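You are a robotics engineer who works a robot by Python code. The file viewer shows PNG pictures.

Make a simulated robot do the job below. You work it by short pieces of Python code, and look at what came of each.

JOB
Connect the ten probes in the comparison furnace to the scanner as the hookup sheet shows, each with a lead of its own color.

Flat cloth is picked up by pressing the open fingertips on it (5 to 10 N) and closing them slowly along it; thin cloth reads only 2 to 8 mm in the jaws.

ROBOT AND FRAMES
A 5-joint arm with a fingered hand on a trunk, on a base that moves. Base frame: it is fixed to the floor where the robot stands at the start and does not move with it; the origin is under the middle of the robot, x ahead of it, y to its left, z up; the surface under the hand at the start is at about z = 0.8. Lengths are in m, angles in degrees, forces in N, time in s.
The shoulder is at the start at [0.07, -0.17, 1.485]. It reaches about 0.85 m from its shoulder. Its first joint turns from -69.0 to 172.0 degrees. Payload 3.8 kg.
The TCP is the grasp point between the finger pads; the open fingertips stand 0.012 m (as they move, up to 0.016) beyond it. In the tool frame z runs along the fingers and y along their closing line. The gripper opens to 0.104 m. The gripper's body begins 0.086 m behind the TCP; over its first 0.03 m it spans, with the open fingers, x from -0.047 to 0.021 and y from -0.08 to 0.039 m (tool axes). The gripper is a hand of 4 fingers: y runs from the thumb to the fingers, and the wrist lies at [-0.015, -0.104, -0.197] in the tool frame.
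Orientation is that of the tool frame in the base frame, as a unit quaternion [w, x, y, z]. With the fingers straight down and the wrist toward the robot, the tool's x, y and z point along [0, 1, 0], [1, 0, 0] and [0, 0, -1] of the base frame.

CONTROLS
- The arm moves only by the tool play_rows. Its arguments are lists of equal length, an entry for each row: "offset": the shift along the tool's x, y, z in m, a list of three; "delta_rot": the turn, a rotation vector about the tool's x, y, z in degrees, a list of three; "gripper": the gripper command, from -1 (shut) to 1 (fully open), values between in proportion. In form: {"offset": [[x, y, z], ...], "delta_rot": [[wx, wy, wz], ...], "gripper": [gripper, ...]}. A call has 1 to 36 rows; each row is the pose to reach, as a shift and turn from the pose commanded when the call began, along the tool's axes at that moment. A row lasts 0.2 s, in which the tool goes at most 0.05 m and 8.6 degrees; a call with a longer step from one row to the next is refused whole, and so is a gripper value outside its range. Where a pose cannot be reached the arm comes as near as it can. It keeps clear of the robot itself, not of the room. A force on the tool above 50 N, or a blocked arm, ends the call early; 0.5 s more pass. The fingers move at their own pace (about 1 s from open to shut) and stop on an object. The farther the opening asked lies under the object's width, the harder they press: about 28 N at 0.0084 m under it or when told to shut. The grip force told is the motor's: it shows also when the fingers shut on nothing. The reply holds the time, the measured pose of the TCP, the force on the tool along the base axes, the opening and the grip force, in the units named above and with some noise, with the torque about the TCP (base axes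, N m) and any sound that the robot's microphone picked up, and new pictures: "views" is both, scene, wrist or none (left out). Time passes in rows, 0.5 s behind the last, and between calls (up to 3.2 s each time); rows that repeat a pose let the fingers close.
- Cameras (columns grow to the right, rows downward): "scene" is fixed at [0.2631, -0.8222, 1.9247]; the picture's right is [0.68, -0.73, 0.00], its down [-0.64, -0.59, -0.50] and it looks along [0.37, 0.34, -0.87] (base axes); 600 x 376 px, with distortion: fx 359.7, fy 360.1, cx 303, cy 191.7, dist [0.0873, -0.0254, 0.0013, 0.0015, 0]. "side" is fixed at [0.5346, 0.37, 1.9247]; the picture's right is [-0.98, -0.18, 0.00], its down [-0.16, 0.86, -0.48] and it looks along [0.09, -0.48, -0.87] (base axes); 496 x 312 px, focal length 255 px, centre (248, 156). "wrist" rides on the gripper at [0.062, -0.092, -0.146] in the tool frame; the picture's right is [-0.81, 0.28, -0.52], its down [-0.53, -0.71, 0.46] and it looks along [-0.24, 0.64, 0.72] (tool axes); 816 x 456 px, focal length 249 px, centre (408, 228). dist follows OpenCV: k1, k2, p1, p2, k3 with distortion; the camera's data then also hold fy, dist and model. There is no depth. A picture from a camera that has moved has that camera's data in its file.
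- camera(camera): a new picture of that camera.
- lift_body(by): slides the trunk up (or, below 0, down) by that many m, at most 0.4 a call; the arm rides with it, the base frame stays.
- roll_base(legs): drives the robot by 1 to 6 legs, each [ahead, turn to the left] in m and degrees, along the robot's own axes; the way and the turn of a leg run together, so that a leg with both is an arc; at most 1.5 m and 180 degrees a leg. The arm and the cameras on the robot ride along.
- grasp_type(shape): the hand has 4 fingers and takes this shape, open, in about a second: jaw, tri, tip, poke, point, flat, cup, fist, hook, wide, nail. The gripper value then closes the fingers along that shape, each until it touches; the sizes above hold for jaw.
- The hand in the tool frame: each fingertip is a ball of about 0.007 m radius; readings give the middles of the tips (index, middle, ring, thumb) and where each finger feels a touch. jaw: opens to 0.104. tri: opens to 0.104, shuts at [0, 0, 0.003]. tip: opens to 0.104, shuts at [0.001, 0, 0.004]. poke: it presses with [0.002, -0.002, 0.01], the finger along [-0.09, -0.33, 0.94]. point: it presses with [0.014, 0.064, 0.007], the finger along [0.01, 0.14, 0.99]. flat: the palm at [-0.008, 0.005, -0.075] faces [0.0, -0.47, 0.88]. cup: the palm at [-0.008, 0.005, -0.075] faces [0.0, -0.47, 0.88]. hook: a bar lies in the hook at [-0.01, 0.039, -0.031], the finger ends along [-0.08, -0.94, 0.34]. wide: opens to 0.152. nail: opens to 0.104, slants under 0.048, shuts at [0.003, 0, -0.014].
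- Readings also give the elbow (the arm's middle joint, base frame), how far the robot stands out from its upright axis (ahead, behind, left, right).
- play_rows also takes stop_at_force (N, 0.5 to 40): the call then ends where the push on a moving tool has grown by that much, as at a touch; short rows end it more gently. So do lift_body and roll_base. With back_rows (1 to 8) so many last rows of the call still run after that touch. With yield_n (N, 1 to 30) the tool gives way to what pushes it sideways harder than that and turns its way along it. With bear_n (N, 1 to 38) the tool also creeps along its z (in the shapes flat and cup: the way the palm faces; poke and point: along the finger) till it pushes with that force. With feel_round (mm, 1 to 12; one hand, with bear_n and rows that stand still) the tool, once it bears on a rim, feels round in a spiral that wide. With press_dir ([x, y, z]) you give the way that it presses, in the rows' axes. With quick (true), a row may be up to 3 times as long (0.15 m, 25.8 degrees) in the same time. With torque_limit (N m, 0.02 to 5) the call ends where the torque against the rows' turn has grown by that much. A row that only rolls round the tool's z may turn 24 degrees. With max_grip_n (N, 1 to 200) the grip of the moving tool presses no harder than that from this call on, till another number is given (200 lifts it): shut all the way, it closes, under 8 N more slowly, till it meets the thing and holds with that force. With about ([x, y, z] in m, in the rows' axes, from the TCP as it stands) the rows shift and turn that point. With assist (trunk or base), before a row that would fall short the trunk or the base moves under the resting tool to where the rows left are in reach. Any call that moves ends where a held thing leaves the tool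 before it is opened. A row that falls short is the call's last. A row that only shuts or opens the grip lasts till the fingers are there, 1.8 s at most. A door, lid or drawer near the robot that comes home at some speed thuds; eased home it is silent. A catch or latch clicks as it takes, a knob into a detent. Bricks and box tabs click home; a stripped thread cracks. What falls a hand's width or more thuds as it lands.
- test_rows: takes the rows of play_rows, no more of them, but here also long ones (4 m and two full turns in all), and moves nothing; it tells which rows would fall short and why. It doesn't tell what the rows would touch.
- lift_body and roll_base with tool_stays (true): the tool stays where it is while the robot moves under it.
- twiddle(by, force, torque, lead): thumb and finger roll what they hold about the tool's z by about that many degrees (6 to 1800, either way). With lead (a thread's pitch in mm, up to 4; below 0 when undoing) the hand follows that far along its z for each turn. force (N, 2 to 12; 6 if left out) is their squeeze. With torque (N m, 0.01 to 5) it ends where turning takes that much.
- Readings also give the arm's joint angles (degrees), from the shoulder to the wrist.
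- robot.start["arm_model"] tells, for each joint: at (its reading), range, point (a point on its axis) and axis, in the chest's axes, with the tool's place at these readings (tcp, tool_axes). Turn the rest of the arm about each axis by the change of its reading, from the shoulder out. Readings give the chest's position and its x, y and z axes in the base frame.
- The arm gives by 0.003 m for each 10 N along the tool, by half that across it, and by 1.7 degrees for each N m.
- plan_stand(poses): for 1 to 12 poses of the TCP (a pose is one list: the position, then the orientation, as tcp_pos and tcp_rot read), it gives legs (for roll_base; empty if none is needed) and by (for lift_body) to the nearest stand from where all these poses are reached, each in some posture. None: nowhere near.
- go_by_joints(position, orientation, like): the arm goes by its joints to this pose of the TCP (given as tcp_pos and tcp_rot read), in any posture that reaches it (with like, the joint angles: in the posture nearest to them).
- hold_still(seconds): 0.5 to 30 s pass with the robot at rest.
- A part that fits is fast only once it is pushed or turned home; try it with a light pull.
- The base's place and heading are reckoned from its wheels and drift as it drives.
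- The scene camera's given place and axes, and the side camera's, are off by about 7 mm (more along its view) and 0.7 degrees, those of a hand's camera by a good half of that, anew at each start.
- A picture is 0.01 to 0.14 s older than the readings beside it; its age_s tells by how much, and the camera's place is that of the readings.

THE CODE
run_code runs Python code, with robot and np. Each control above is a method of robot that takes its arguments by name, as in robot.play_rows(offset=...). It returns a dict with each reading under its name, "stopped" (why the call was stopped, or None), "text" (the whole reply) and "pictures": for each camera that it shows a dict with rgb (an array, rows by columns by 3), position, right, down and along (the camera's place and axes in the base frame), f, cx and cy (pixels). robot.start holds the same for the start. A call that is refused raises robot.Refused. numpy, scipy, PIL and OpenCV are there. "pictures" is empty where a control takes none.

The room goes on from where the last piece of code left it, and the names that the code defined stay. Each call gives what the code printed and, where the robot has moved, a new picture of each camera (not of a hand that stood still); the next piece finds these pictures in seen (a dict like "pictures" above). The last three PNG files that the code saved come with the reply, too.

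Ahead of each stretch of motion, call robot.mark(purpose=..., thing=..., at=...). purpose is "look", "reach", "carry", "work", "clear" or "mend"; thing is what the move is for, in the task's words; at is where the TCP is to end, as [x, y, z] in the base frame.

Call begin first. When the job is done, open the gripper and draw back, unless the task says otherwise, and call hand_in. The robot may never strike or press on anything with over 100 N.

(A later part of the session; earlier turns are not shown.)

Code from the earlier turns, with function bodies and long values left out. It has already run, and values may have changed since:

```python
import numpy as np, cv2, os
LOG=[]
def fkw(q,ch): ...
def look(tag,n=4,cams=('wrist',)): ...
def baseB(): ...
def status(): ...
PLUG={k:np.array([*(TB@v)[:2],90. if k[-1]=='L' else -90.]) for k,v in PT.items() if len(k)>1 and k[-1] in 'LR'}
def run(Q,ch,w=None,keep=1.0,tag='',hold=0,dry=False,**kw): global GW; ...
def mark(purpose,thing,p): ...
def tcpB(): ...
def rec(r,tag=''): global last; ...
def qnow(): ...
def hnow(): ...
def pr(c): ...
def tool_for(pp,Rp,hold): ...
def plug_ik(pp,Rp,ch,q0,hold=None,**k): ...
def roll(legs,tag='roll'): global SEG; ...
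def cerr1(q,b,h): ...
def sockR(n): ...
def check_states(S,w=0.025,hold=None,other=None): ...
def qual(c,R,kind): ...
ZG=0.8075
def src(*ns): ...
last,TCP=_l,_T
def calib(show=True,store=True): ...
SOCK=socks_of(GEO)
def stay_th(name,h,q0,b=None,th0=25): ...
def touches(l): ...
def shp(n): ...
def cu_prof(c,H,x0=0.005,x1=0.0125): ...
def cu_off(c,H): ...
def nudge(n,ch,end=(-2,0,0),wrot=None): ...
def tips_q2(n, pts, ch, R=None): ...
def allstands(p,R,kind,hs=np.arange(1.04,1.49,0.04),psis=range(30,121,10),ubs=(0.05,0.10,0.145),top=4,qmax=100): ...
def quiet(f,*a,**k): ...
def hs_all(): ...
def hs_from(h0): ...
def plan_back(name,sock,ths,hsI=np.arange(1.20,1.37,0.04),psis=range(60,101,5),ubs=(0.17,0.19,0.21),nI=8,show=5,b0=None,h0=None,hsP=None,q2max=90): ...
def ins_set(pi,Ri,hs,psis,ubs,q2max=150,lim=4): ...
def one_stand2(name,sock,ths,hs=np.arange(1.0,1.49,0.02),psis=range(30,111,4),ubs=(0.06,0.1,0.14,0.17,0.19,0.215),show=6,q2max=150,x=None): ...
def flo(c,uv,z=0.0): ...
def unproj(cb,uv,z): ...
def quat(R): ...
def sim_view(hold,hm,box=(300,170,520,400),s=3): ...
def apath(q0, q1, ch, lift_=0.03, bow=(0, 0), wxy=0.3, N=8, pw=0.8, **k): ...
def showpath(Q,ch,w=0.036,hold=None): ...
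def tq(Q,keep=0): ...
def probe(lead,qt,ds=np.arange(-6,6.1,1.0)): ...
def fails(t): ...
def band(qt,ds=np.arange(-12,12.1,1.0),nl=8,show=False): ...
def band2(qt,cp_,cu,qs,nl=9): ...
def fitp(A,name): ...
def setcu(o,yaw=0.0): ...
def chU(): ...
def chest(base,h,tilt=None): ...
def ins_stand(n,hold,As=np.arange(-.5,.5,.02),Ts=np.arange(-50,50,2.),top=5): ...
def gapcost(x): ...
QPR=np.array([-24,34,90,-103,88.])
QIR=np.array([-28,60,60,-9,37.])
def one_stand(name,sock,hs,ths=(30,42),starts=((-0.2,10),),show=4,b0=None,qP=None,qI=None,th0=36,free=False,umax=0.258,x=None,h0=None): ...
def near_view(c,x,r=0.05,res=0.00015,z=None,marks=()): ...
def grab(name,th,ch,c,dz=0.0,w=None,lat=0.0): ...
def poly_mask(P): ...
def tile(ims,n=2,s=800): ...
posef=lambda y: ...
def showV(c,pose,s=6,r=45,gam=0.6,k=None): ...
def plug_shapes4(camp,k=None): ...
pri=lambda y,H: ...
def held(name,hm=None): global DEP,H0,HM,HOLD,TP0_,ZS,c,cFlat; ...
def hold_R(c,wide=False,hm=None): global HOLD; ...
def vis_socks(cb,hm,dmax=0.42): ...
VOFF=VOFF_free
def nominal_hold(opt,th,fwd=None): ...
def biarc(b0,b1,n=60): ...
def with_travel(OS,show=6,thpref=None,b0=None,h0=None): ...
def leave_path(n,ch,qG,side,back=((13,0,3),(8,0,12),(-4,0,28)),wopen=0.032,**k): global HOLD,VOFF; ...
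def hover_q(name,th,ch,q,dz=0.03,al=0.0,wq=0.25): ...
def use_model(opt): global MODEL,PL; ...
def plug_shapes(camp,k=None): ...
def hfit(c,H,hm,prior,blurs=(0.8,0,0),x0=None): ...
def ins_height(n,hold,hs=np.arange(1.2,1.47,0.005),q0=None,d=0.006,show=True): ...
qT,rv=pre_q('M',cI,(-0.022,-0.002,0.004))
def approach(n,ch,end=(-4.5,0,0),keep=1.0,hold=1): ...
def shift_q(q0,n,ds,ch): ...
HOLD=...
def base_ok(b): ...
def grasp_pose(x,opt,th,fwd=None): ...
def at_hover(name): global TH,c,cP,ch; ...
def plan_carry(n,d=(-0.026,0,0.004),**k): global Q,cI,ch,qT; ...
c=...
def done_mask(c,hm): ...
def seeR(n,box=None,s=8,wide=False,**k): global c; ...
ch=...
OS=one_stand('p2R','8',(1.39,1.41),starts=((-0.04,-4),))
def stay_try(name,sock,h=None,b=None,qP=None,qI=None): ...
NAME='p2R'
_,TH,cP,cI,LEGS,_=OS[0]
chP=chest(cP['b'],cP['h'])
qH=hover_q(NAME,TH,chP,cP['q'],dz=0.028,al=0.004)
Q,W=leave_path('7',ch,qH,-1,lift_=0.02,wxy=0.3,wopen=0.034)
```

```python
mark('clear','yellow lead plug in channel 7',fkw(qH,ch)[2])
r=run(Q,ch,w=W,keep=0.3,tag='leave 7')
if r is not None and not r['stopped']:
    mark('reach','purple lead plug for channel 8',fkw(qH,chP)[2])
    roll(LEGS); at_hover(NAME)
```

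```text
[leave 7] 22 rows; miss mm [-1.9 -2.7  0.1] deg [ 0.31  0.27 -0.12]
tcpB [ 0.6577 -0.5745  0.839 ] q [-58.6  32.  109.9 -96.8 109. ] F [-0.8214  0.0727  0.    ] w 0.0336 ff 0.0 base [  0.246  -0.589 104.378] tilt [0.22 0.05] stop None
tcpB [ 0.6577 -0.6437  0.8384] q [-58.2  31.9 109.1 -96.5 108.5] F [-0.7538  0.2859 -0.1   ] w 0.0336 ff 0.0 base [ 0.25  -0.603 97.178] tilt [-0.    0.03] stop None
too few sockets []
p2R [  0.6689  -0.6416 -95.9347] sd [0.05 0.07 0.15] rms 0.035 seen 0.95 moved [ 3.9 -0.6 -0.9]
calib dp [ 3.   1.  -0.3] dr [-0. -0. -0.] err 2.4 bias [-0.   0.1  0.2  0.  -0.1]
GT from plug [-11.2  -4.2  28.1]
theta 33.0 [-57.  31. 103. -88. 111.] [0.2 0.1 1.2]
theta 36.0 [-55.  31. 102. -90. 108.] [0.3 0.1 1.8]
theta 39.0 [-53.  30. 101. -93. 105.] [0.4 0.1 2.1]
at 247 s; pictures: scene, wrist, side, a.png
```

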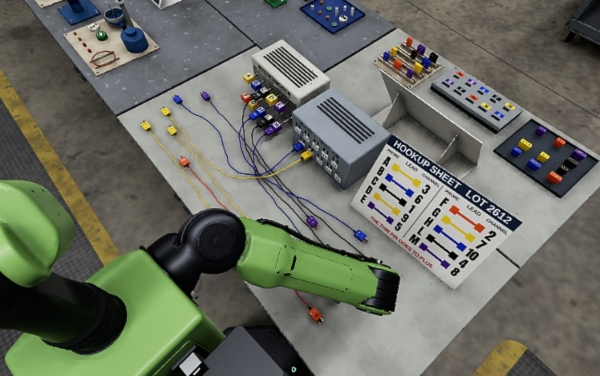

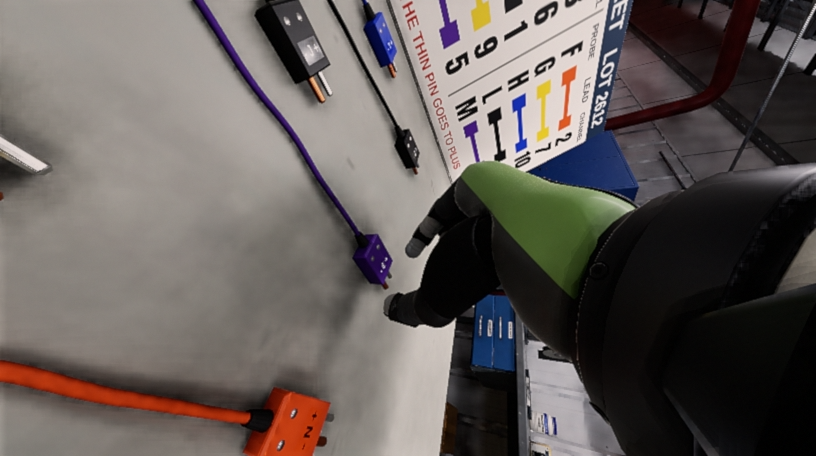

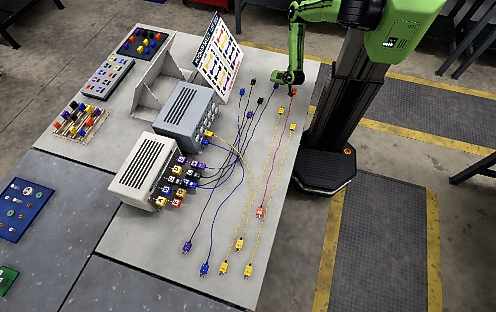

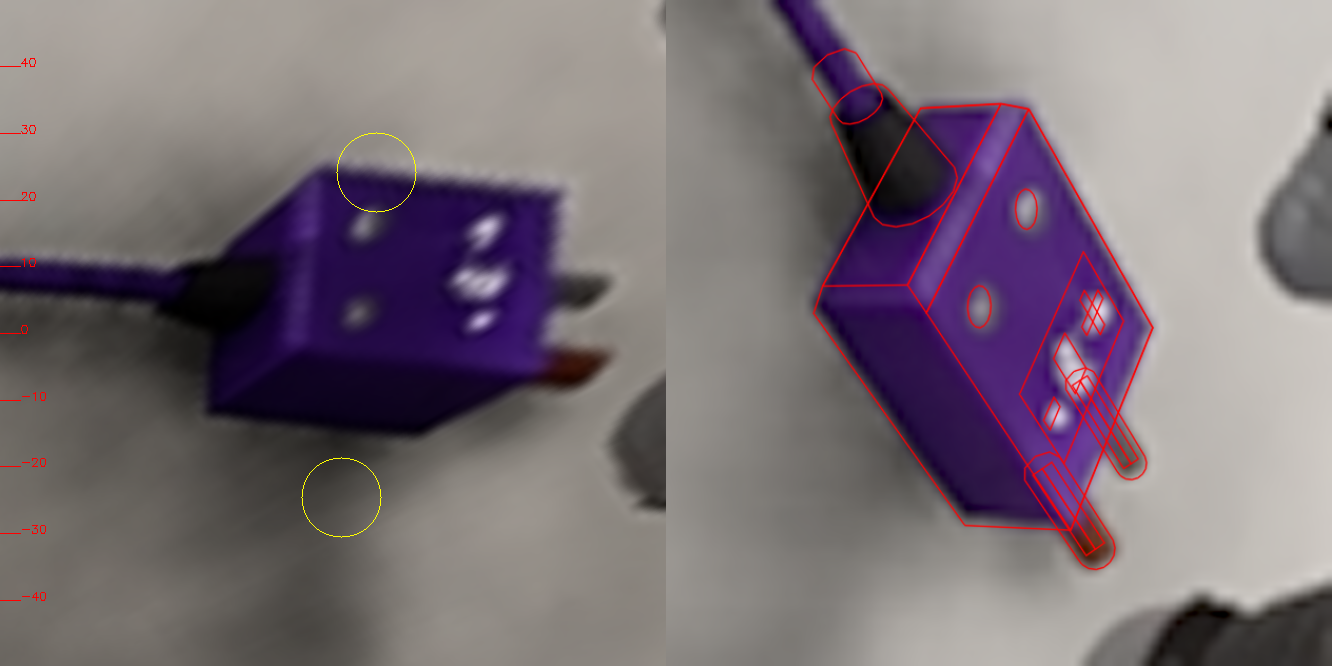

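```python
TH=34; mark('reach','purple lead plug for channel 8',[*PLUG[NAME][:2],ZG])
r=grab(NAME,TH,ch,c,dz=-0.0005,w=0.034)
c=look('held '+NAME,8); held(NAME); plan_carry('8',lift_=0.05,bow=(-0.04,0.04,0))
```

```text
end [-58.  31. 103. -87. 112.] [ 0. -0. -0.] [0.3 2.3 0.6]
[pinch p2R] 7 rows; miss mm [ 1.3 -1.8  0.9] deg [-0.38 -0.34  0.12]
tcpB [ 0.6699 -0.6456  0.8109] q [-57.8  31.7 103.7 -87.7 112.3] F [1.0917 0.7799 8.5   ] w 0.0221 ff 0.0 base [ 0.25  -0.603 97.178] tilt [-0.03  0.01] stop None
['touch: [[0.0018, 0.0242, 0.0137], -, -, [0.0011, -0.0216, 0.0125]]']
too few sockets []
p2R [  0.6724  -0.6418 -93.8775] sd [0.08 0.09 0.29] rms 0.033 seen 0.79 moved [ 3.5 -0.2  2.1]
pinch in plug axes [-11.8  -2.2   2.4] skew 1.3 touches in plug [[-7.3, 22.0, -6.9], [-8.4, -23.8, -6.1]]
calib dp [ 1.1  2.6 -2.1] dr [ 0.4  0.3 -0.1] err 3.8 bias [-0.1  0.2  0.1 -0.3 -0.3]
at socket [-27.  56.  61.  -6.  36.] [ 2.  -0.3 -0. ]
[[0.67, -0.62, 0.82], [0.68, -0.55, 0.85], [0.7, -0.48, 0.87], [0.72, -0.43, 0.88], [0.74, -0.37, 0.88], [0.77, -0.33, 0.88], [0.8, -0.29, 0.88], [0.83, -0.26, 0.87], [0.86, -0.24, 0.86]]
[[-57.0, 34.0, 107.0, -90.0, 110.0], [-53.0, 47.0, 116.0, -90.0, 94.0], [-47.0, 57.0, 112.0, -77.0, 73.0], [-43.0, 63.0, 97.0, -48.0, 55.0], [-33.0, 59.0, 74.0, -18.0, 41.0]]
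19 rows gear 0.014 plug 7 bench 0.011 arm 0.17 max gap 0.001
dry ok 19 (np.float64(0.038374030676491706), np.float64(6.835653015568637))
at 249 s; pictures: scene, wrist, side, a.png
```

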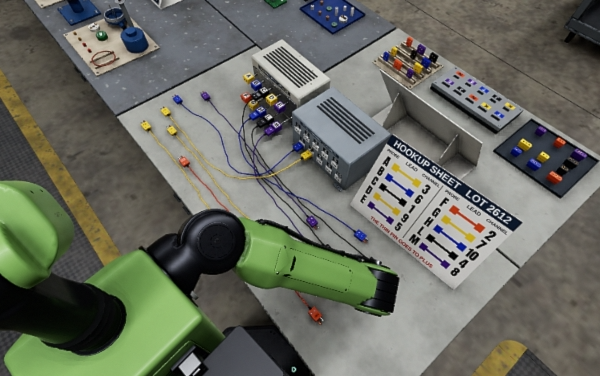

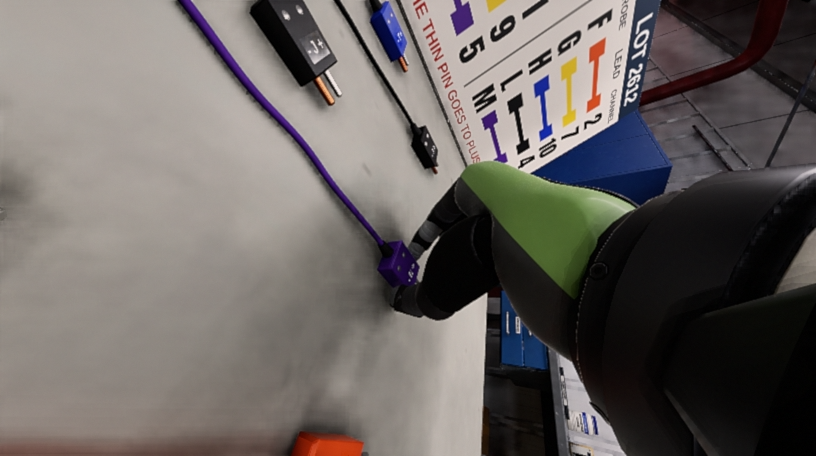

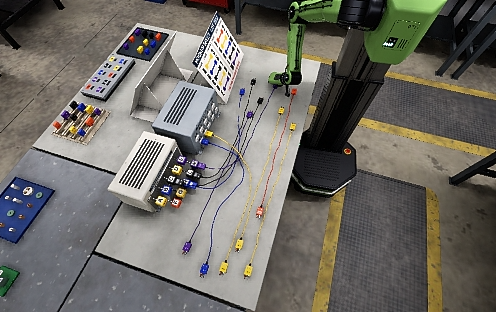

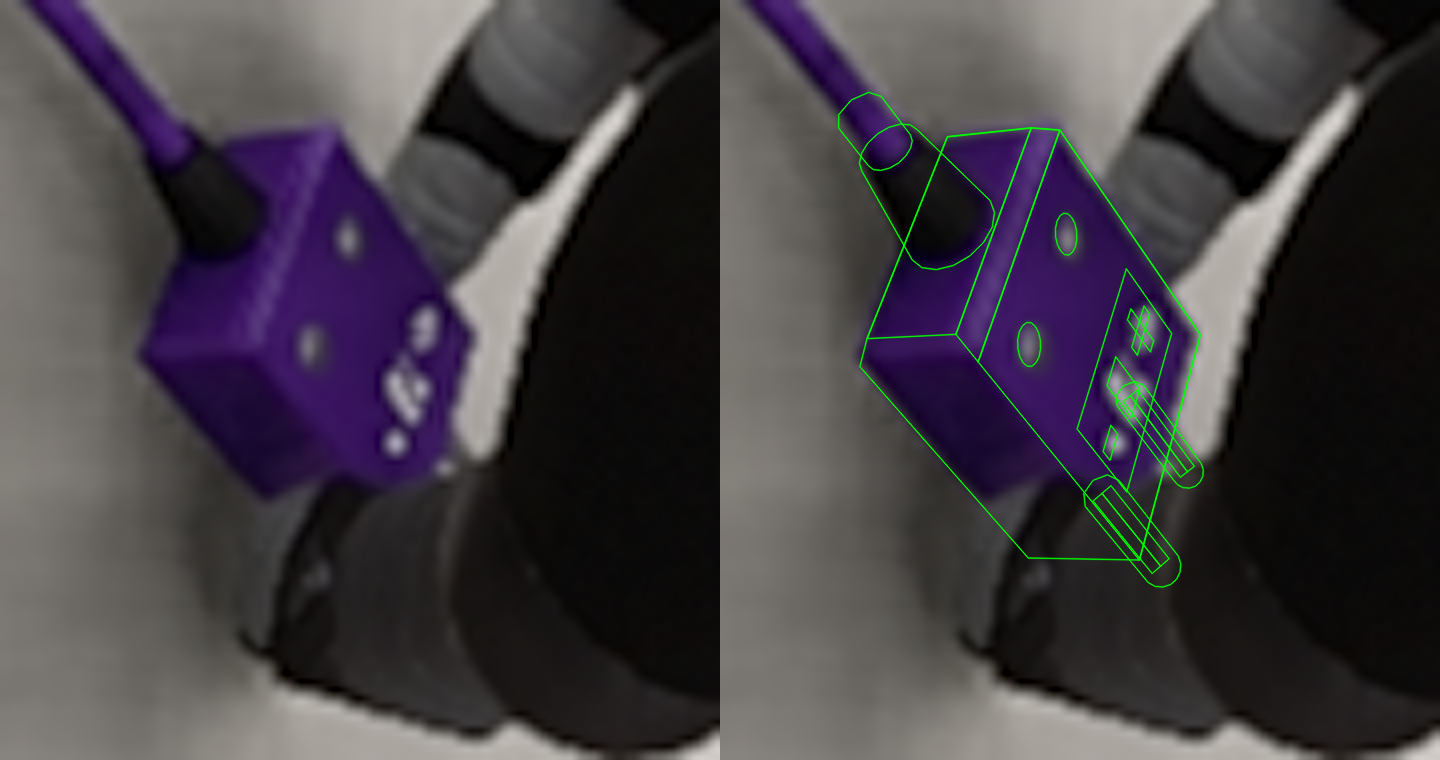

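```python
print(last['text'])
c=look('check',1); print(c['rd']['text'] if 'text' in c['rd'] else c['rd'])
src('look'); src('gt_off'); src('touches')
```

```text
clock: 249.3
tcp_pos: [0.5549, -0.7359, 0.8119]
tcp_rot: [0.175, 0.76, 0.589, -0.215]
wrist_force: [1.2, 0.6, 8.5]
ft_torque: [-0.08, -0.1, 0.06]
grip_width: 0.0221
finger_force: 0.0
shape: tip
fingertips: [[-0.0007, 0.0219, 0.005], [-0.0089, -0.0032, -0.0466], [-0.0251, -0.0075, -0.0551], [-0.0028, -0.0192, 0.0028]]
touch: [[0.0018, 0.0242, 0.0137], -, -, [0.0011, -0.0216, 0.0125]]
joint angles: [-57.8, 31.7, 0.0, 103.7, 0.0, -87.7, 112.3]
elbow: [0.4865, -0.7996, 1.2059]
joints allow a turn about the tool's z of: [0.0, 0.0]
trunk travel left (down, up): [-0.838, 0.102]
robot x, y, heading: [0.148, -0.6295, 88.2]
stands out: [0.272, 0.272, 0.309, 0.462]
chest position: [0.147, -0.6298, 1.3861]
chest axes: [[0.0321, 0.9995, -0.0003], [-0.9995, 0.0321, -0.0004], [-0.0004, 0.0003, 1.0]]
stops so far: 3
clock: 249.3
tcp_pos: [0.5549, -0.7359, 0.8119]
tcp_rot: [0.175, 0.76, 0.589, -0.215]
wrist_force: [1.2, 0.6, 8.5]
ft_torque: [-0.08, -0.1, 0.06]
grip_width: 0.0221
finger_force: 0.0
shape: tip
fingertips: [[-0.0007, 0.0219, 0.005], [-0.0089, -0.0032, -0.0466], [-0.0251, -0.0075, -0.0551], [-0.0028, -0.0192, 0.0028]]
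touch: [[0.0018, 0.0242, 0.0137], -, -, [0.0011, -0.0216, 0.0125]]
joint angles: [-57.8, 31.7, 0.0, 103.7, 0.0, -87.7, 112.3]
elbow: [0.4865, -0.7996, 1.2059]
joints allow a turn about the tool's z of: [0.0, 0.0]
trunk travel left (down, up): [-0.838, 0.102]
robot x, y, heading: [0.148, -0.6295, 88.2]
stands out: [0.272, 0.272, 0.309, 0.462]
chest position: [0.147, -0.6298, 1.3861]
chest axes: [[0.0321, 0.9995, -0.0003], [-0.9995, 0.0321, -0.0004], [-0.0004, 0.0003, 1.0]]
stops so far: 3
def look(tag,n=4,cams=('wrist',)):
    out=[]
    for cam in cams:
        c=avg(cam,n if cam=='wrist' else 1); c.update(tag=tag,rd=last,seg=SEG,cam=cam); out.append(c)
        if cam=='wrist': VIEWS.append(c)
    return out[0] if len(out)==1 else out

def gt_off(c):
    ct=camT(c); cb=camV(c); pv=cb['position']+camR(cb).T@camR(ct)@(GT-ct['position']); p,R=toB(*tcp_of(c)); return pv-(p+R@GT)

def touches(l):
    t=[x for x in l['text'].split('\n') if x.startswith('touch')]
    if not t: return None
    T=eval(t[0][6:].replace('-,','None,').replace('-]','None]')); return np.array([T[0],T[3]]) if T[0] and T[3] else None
at 249 s; pictures: none, as the robot has not moved
```

```python
r_=robot.camera(camera='wrist'); print(r_['text']); print(r_.keys())
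# earlier pinches for comparison
for l in LOG:
    tg=l.get('tag','') if isinstance(l,dict) else ''
    if tg.startswith('pinch'): print(tg,l['wrist_force'],l['grip_width'],l['finger_force'],np.array(l['fingertips'])[[0,3]].tolist(),touches(l))
```

```text
taken
dict_keys(['stopped', 'text', 'taken', 'pictures'])
pinch k1L [1.1, 0.1, 4.6] 0.0201 19.1 [[-0.0007, 0.0175, 0.005], [0.0013, -0.0201, 0.0022]] [[-0.003   0.0167  0.0098]
 [-0.0021 -0.0172  0.0071]]
pinch k2L [-1.4, 0.2, 7.6] 0.0178 14.5 [[0.0004, 0.0171, 0.0062], [0.0013, -0.0203, 0.0043]] [[-0.0033  0.0144  0.0089]
 [-0.002  -0.0197  0.0076]]
pinch k2L [-6.4, 1.4, 18.5] 0.0261 27.9 [[0.0007, 0.0135, 0.0029], [0.0022, -0.0205, 0.0025]] [[ 0.0014  0.0098  0.003 ]
 [-0.0001 -0.0197  0.0072]]
pinch b2R [-0.1, 0.0, 1.1] 0.0169 28.2 [[-0.0003, 0.015, 0.0041], [-0.0019, -0.0179, 0.0029]] [[ 0.0003  0.0118  0.0043]
 [-0.0012 -0.0139  0.0027]]
pinch p2L [-4.3, -1.2, 12.6] 0.019 28.5 [[0.0053, 0.0147, 0.0049], [0.0028, -0.0191, 0.0031]] [[ 0.0035  0.012   0.0036]
 [-0.0003 -0.0171  0.006 ]]
pinch y1R [-0.6, 0.0, 2.6] 0.0206 13.5 [[0.0015, 0.0155, 0.0039], [-0.0003, -0.0193, 0.0025]] [[ 0.0008  0.0113  0.0054]
 [-0.0001 -0.014   0.0028]]
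pinch p2R [1.2, 0.6, 8.5] 0.0221 0.0 [[-0.0007, 0.0219, 0.005], [-0.0028, -0.0192, 0.0028]] [[ 0.0018  0.0242  0.0137]
 [ 0.0011 -0.0216  0.0125]]
at 249 s; pictures: none, as the robot has not moved
```

```python
mark('reach','purple lead plug for channel 8',tcpB()[0]+[0,0,0.001])
p_,R_=tcpB(); o=(R_.T@np.array([0,0,0.0018])).tolist()
r=rec(robot.play_rows(offset=[o,o],delta_rot=[[0,0,0]]*2,gripper=[-1,-1]),'pinch p2R b'); status(); print(np.array(last['fingertips'])[[0,3]],touches(last))
c=look('held '+NAME,8); held(NAME); plan_carry('8',lift_=0.05,bow=(-0.04,0.04,0))
```

```text
tcpB [ 0.6685 -0.6463  0.8112] q [-58.2  31.8 104.  -87.3 112.5] F [0.9253 0.5511 3.5   ] w 0.0147 ff 27.7 base [ 0.25  -0.603 97.178] tilt [-0.    0.01] stop None
[[-0.0003  0.0184  0.0038]
 [-0.0002 -0.0144  0.0029]] [[-0.0004  0.0161  0.005 ]
 [-0.0015 -0.0107  0.0026]]
too few sockets []
p2R [  0.6714  -0.6421 -93.9614] sd [0.08 0.09 0.3 ] rms 0.039 seen 0.81 moved [ 2.6 -0.5  2. ]
pinch in plug axes [-11.2  -2.7   2.7] skew 1.1 touches in plug [[-9.8, 13.4, 1.8], [-10.7, -13.4, 4.2]]
calib dp [ 1.8  2.9 -0.4] dr [ 0.2  0.1 -0.2] err 3.7 bias [-0.2  0.1 -0.1  0.3 -0.2]
at socket [-27.  56.  61.  -5.  37.] [ 2.3 -0.4 -0. ]
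[[0.67, -0.62, 0.82], [0.68, -0.55, 0.85], [0.7, -0.48, 0.87], [0.71, -0.43, 0.88], [0.74, -0.37, 0.88], [0.77, -0.33, 0.88], [0.8, -0.29, 0.88], [0.83, -0.26, 0.87], [0.86, -0.24, 0.86]]
[[-58.0, 34.0, 108.0, -89.0, 110.0], [-53.0, 47.0, 116.0, -90.0, 94.0], [-47.0, 57.0, 112.0, -77.0, 73.0], [-43.0, 63.0, 97.0, -47.0, 55.0], [-34.0, 59.0, 74.0, -17.0, 41.0]]
19 rows gear 0.014 plug 7 bench 0.011 arm 0.17 max gap 0.001
dry ok 19 (np.float64(0.038435663752360606), np.float64(6.852920432889564))
at 250 s; pictures: scene, wrist, side, a.png
```

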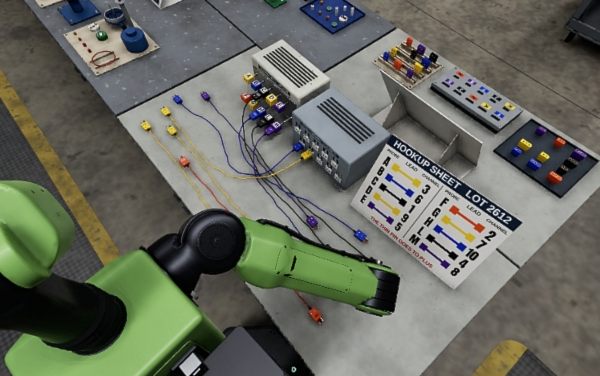

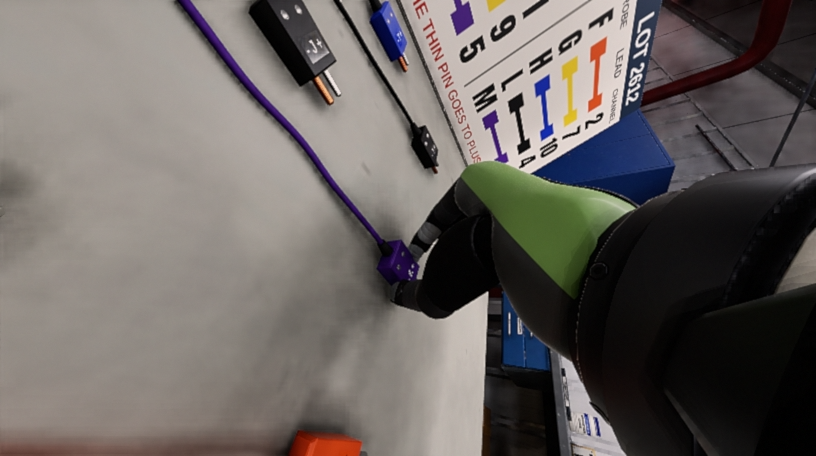

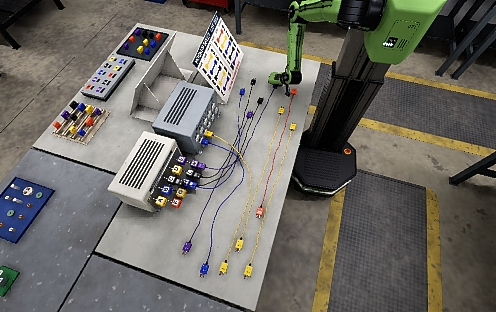

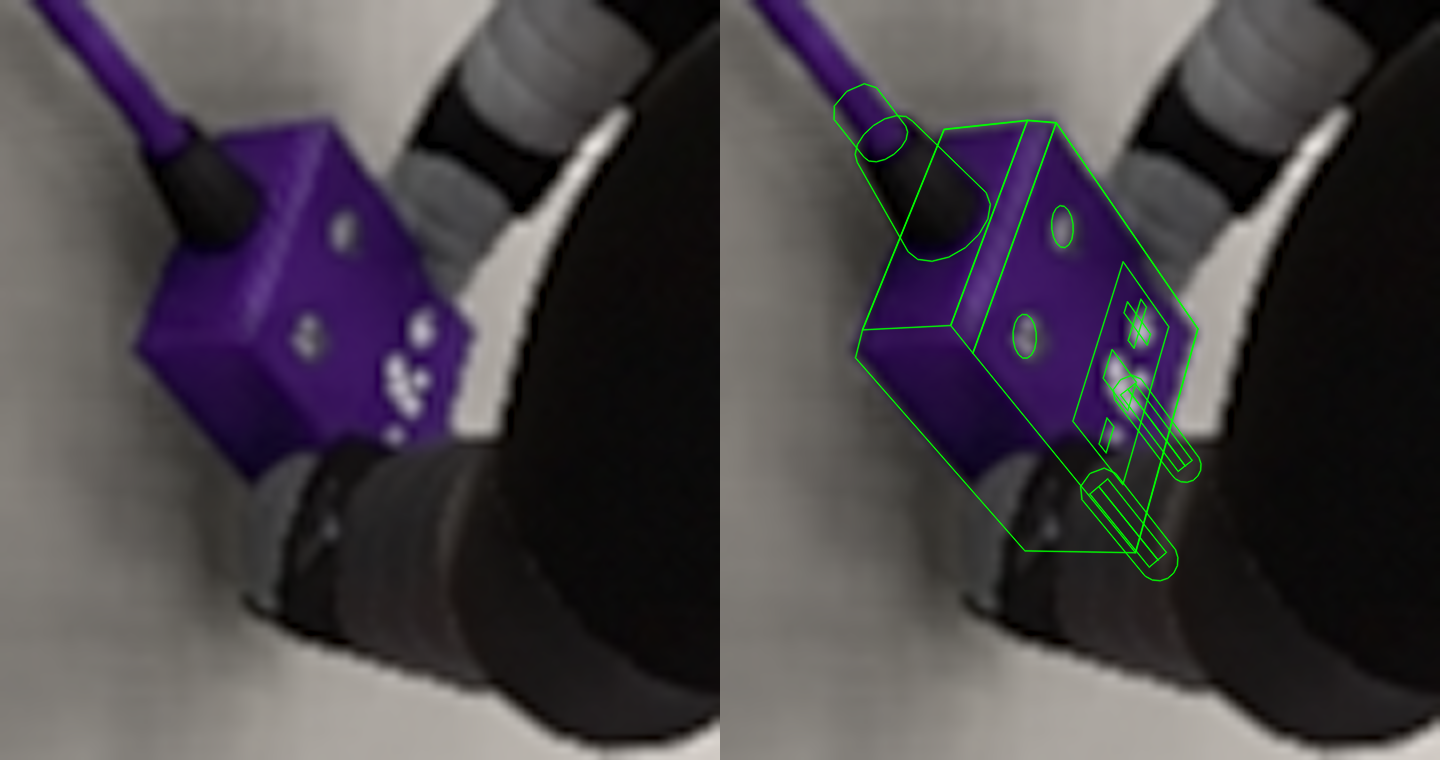

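```python
plan_carry('8',lift_=0.085,up=0.035,bow=(-0.065,0.05,0))
mark('carry','purple lead plug to scanner channel 8',fkw(qT,ch)[2])
r=run(Q,ch,keep=0.3,tag='carry 8')
if r is not None: seeR('8',wide=True); ch=calib()
```

```text
calib dp [ 1.8  2.9 -0.4] dr [ 0.2  0.1 -0.2] err 3.7 bias [-0.2  0.1 -0.1  0.3 -0.2]
at socket [-27.  56.  61.  -5.  37.] [ 2.3 -0.4 -0. ]
[[0.66, -0.62, 0.83], [0.66, -0.55, 0.87], [0.67, -0.49, 0.89], [0.69, -0.43, 0.91], [0.71, -0.37, 0.92], [0.75, -0.32, 0.91], [0.78, -0.28, 0.9], [0.82, -0.26, 0.88], [0.85, -0.24, 0.87], [0.86, -0.24, 0.85]]
[[-58.0, 34.0, 109.0, -91.0, 110.0], [-54.0, 47.0, 124.0, -97.0, 94.0], [-47.0, 58.0, 121.0, -88.0, 73.0], [-43.0, 65.0, 104.0, -57.0, 53.0], [-36.0, 62.0, 79.0, -22.0, 42.0]]
20 rows gear 0.014 plug 7 bench 0.015 arm 0.17 max gap 0.001
dry ok 20 (np.float64(0.03982396019764046), np.float64(6.983917757481063))
[carry 8] 20 rows; miss mm [ 3.9  2.3 -1.4] deg [ 0.28 -0.14  0.09]
tcpB [ 0.8655 -0.2351  0.8528] q [-31.   58.1  71.3 -14.5  39.1] F [ 0.1871  0.7382 -0.8   ] w 0.0151 ff 12.5 base [ 0.25  -0.603 97.178] tilt [0.03 0.  ] stop None
['touch: [[-0.0001, 0.0144, 0.0053], -, -, [0.0001, -0.0108, 0.0026]]']
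located: shift [-0.4 -1.  -0.2] view [-0.  -0.  -0.7  2.5  0.8 -0. ] px {'5': 0.06, '4': 0.18, '9': 0.28, 'M': 0.24}
touch mid moved in plug [-0.95  0.07 -0.46] turn from flat [-0.4 -2.3 -3.2] rms 0.034 tips moved [ 0.24 -2.4   0.88] touch line [ 1.4 -4.2]
pin tips from 8: mm [-25.5   -0.39   3.08] roll,pitch,yaw [ 0.  -0.8 -1.2]
calib dp [-2.  -0.2  0.3] dr [-0.3  0.2 -0.2] err 2.0 bias [ 1.  -0.7 -0.8  0.6 -1.4]
at 256 s; pictures: scene, wrist, side, a.png
```

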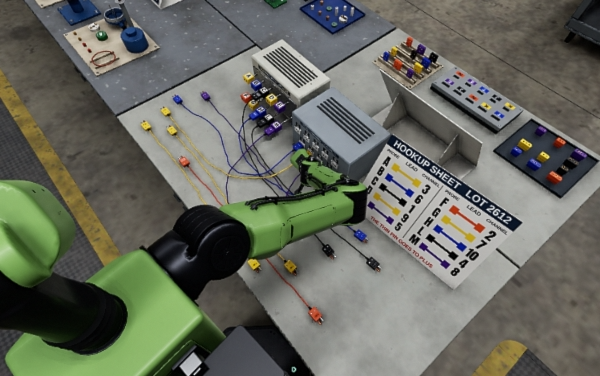

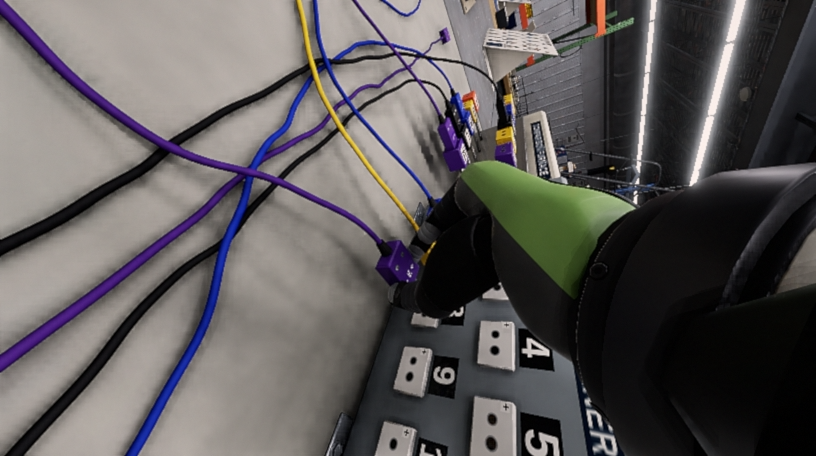

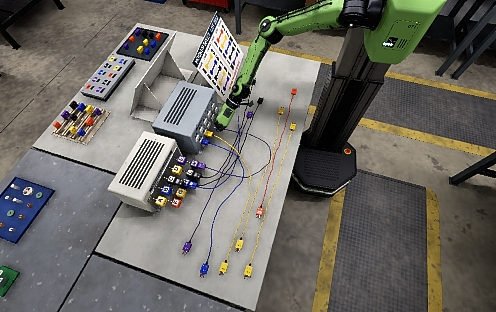

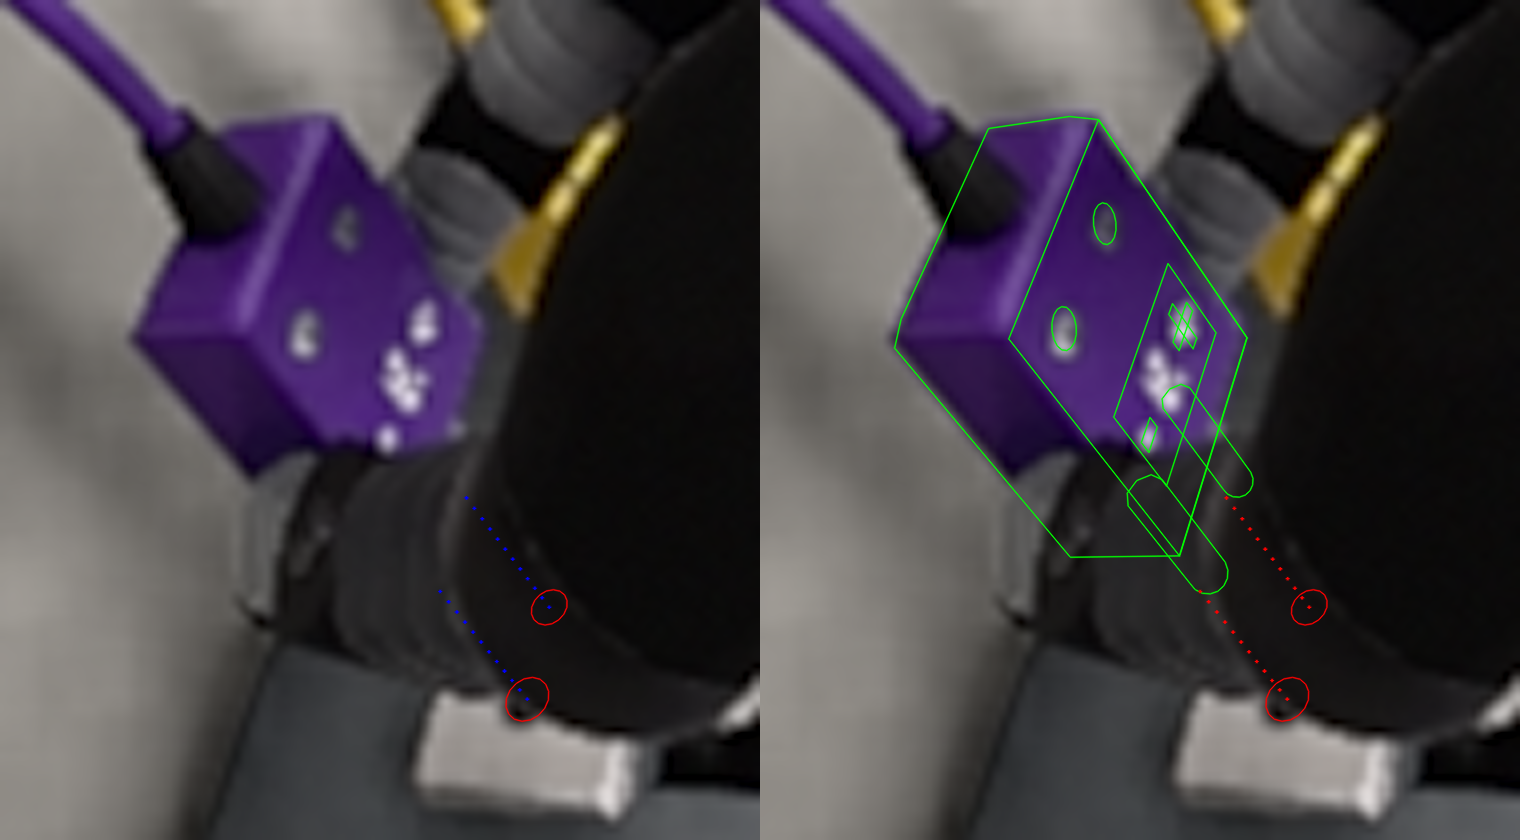

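```python
mark('carry','purple lead plug to scanner channel 8',SOCK['8']-[0.03,0,0])
approach('8',ch,end=(-4.5,0,0)); seeR('8'); ch=calib()
```

```text
pin tips from 8: mm [-25.5   -0.39   3.08] roll,pitch,yaw [ 0.  -0.8 -1.2]
end turn [ 2.2 -0.4 -0. ]
[line up 8] 7 rows; miss mm [-1.9 -0.3 -0. ] deg [-0.08  0.02 -0.18]
tcpB [ 0.8834 -0.2365  0.8499] q [-28.6  57.2  64.2  -6.8  37.6] F [-0.1141  0.0835  0.1   ] w 0.0155 ff 12.2 base [ 0.248 -0.602 96.989] tilt [0.03 0.  ] stop None
['touch: [[0.0004, 0.0155, 0.0052], -, -, [-0.0009, -0.0106, 0.003]]']
located: shift [0.6 0.1 0. ] view [ 0.5  0.  -1.   4.3  1.  -0.1] px {'5': 0.14, '4': 0.12, '10': 0.25, '9': 0.21}
touch mid moved in plug [-1.27  0.17 -0.41] turn from flat [-0.2 -1.7 -1.1] rms 0.034 tips moved [ 0.55  1.5  -0.34] touch line [-0. -5.]
pin tips from 8: mm [-4.59  1.54 -0.48] roll,pitch,yaw [2.2 0.2 1.9]
calib dp [-0.5 -0.2  0.5] dr [-0.2  0.2  0. ] err 1.5 bias [ 0.7 -0.6 -0.2  0.  -1. ]
at 257 s; pictures: scene, wrist, side, a.png
```

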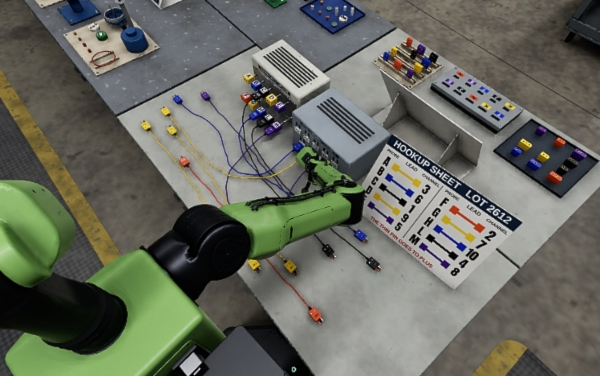

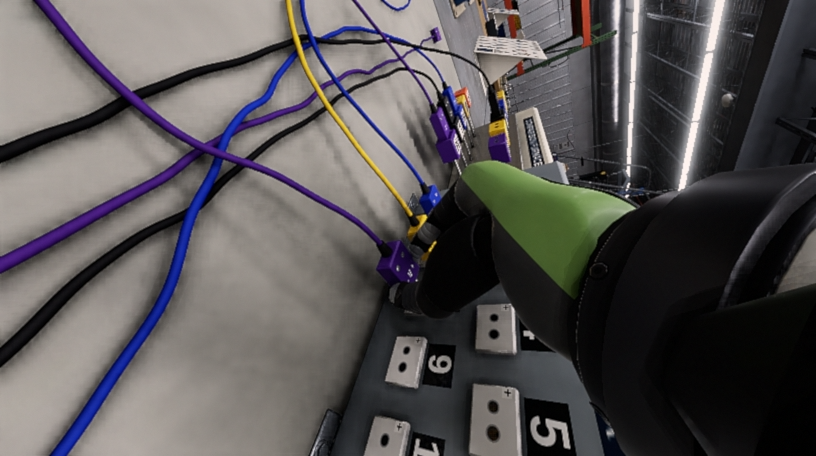

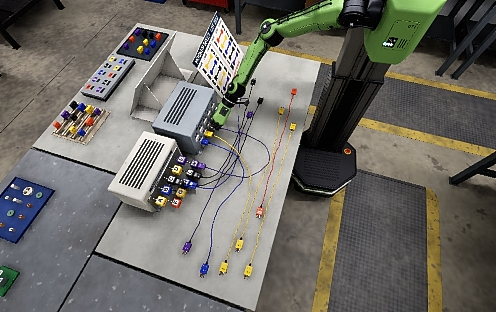

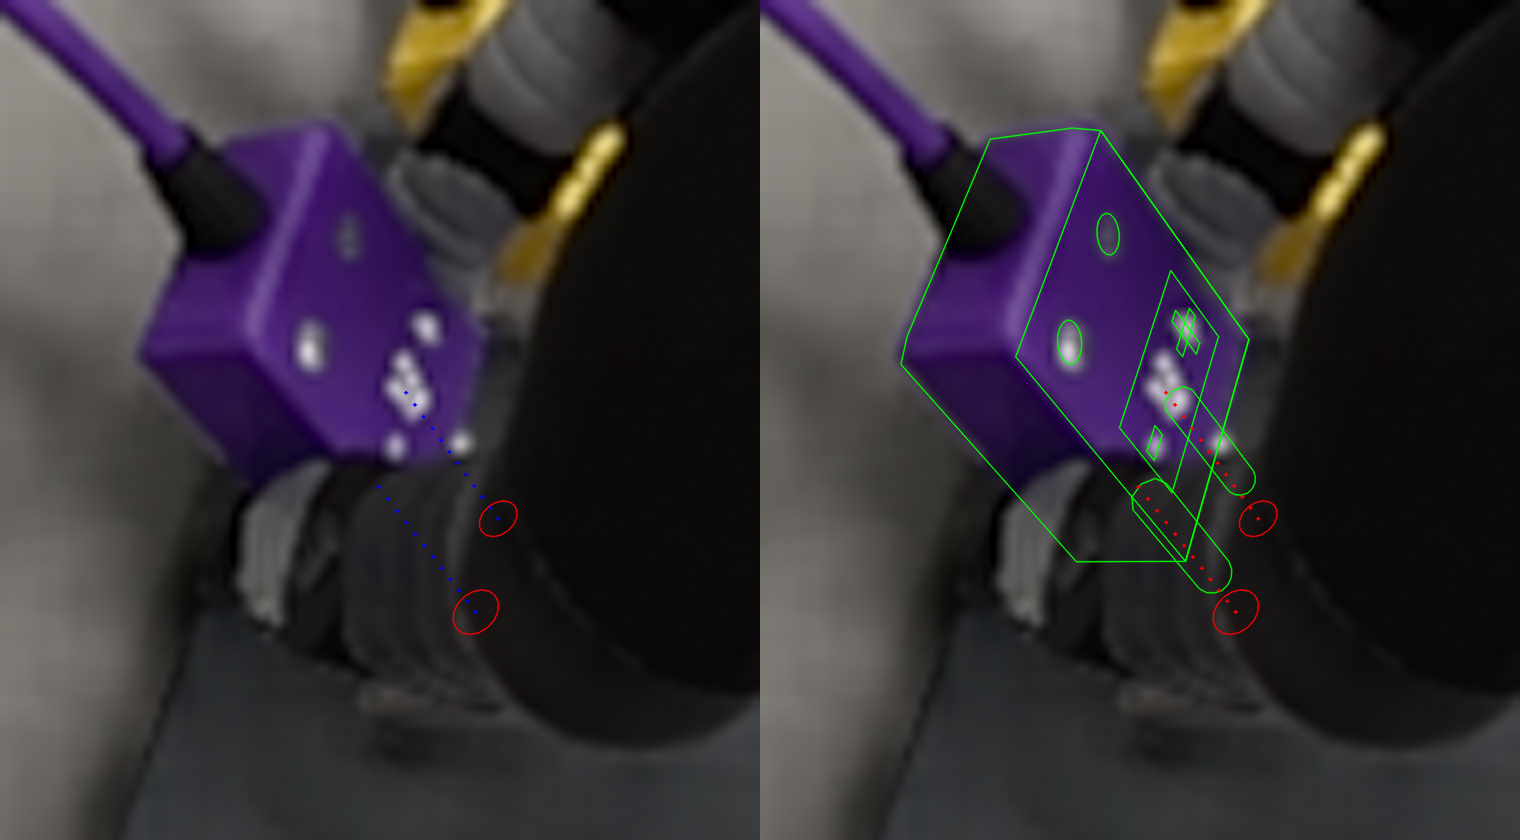

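```python
HOLD_free=HOLD; VOFF_free=VOFF.copy()
mark('work','purple lead plug into scanner channel 8',SOCK['8'])
Q=tips_q2('8',[(-4,0,0.1),(-3,0,0.1),(-1.8,0,0.1),(-0.3,0,0.1),(1.5,0,0.1),(3,0,0.1)],ch); r=run(Q,ch,tag='feed 8')
seeR('8')
```

```text
[feed 8] 6 rows; miss mm [-0.3 -2.6 -0.8] deg [-0.15 -0.03 -0.01]
tcpB [ 0.8914 -0.2406  0.8497] q [-28.3  57.3  62.3  -4.9  37.5] F [-0.7599 -0.3202 -0.8   ] w 0.0156 ff 20.9 base [ 0.249 -0.602 97.015] tilt [0.   0.01] stop None
['touch: [[0.0006, 0.0154, 0.0046], -, -, [-0.0016, -0.0105, 0.0029]]']
located: shift [ 0.6  0.4 -0. ] view [ 1.   0.6 -0.4  2.9  0.3  0.2] px {'5': 0.08, '4': 0.11, '10': 0.2, '9': 0.16}
touch mid moved in plug [-1.42  0.24 -0.37] turn from flat [-1.1 -1.4  1.6] rms 0.032 tips moved [0.15 1.13 0.25] touch line [ 0.5 -4.2]
pin tips from 8: mm [ 3.76 -0.65  0.27] roll,pitch,yaw [1.7 0.4 4.6]
at 260 s; pictures: scene, wrist, side, a.png
```

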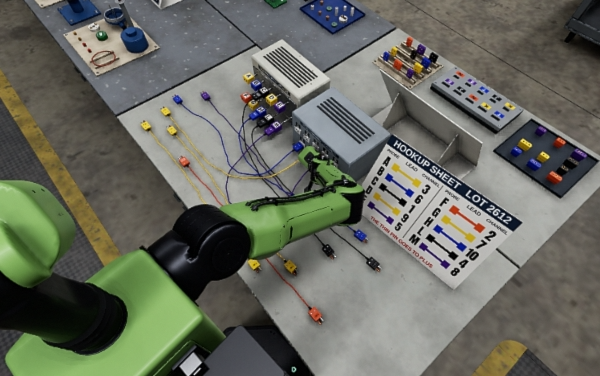

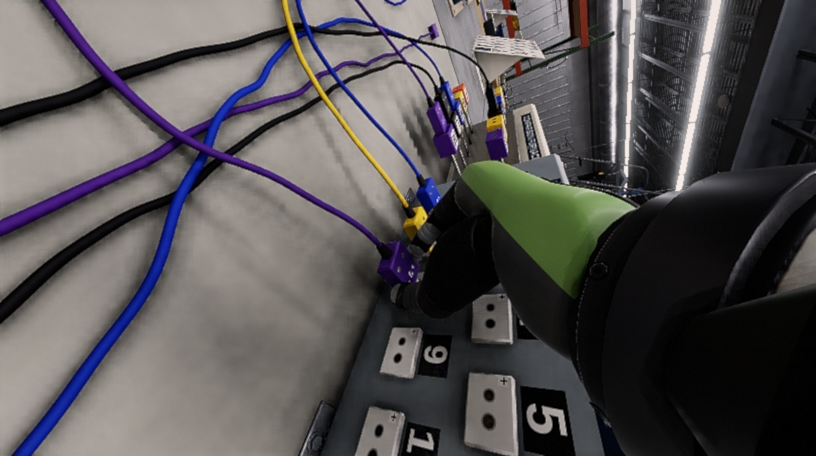

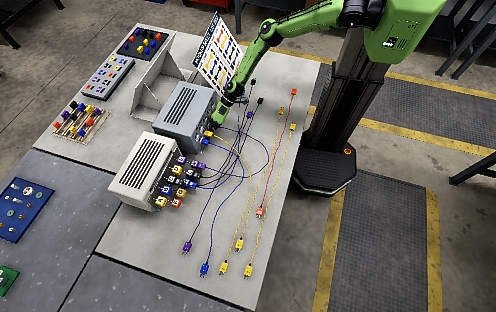

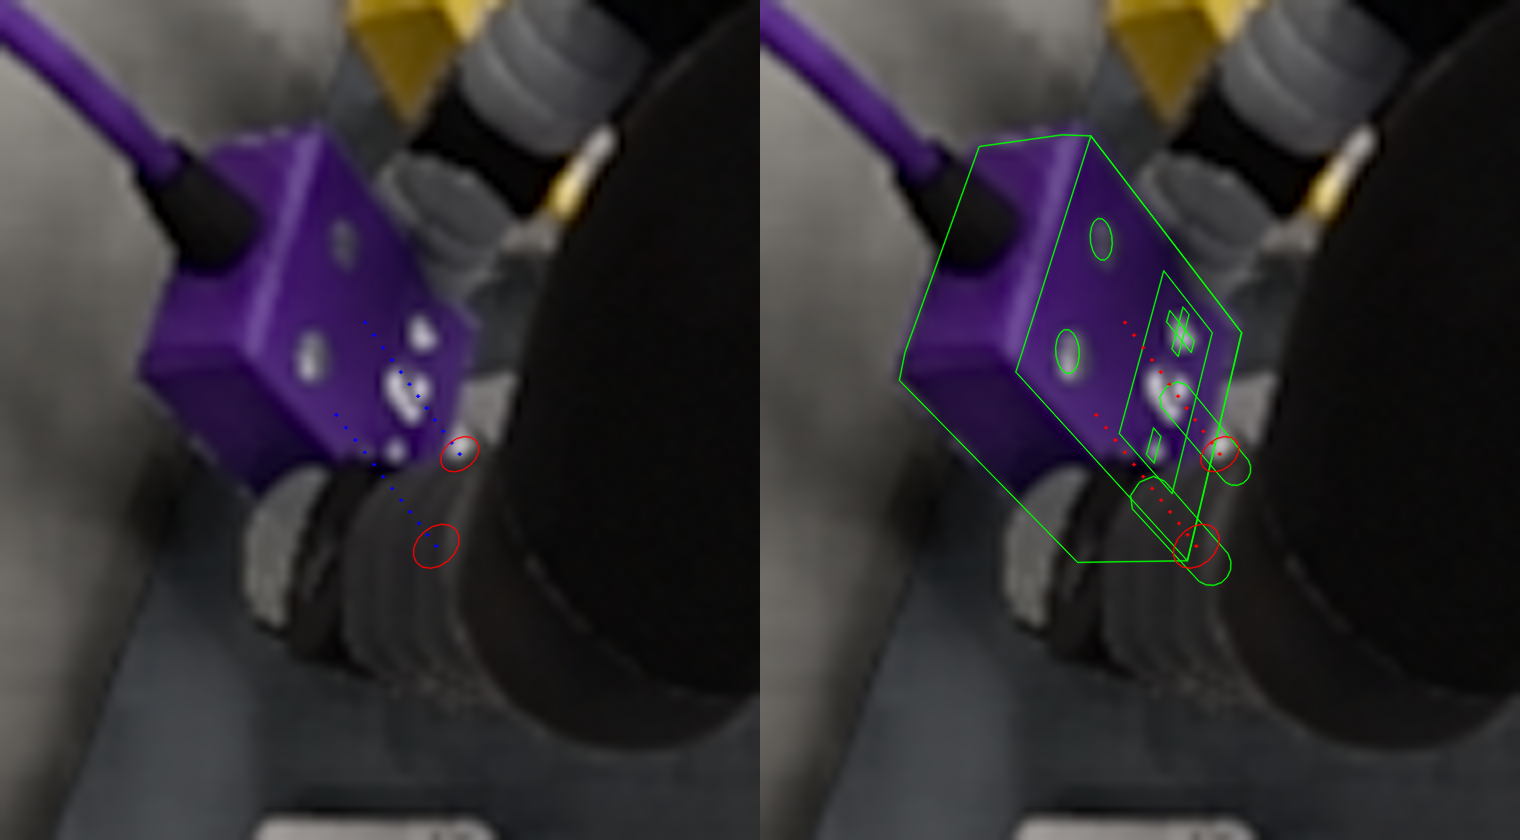

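```python
HOLD=HOLD_free
Q=tips_q2('8',[(4.5,0.5,0),(6,0.6,0),(8.5,0.4,0),(10.5,0.2,0),(12.5,-0.2,0),(15.5,-0.7,0),(18.5,-1.2,0),(21.5,-1.6,0),(23.5,-1.8,0),(25,-2.0,0)],ch,R=sockR('8')); r=run(Q,ch,tag='home 8')
seeR('8')
```

```text
[home 8] 10 rows; miss mm [-8.6  3.4  0.4] deg [ 0.02 -0.61  0.36]
tcpB [ 0.9045 -0.2362  0.8496] q [-24.2  55.6  56.9  -2.9  34.9] F [-24.894   -5.8768   2.    ] w 0.0154 ff 28.2 base [ 0.249 -0.602 96.998] tilt [-0.24 -0.06] stop None
['touch: [[0.0011, 0.0144, 0.0042], -, [-0.0342, 0.02, -0.0328], [0.0009, -0.0112, 0.0033]]']
located: shift [-0. -0.  0.] view [ 0.2 -0.1 -0.4  1.6  0.5  0.1] px {'5': 0.08, '4': 0.91, '10': 0.16, '9': 0.26}
touch mid moved in plug [ 0.62 -0.39 -1.05] turn from flat [-1.4 -1.6 -1.3] rms 0.03 tips moved [-3.16 -0.4   0.25] touch line [ 0.5 -0. ]
pin tips from 8: mm [12.74  0.15  0.73] roll,pitch,yaw [ 2.6 -1.2  0.1]
at 262 s; pictures: scene, wrist, side, a.png
```

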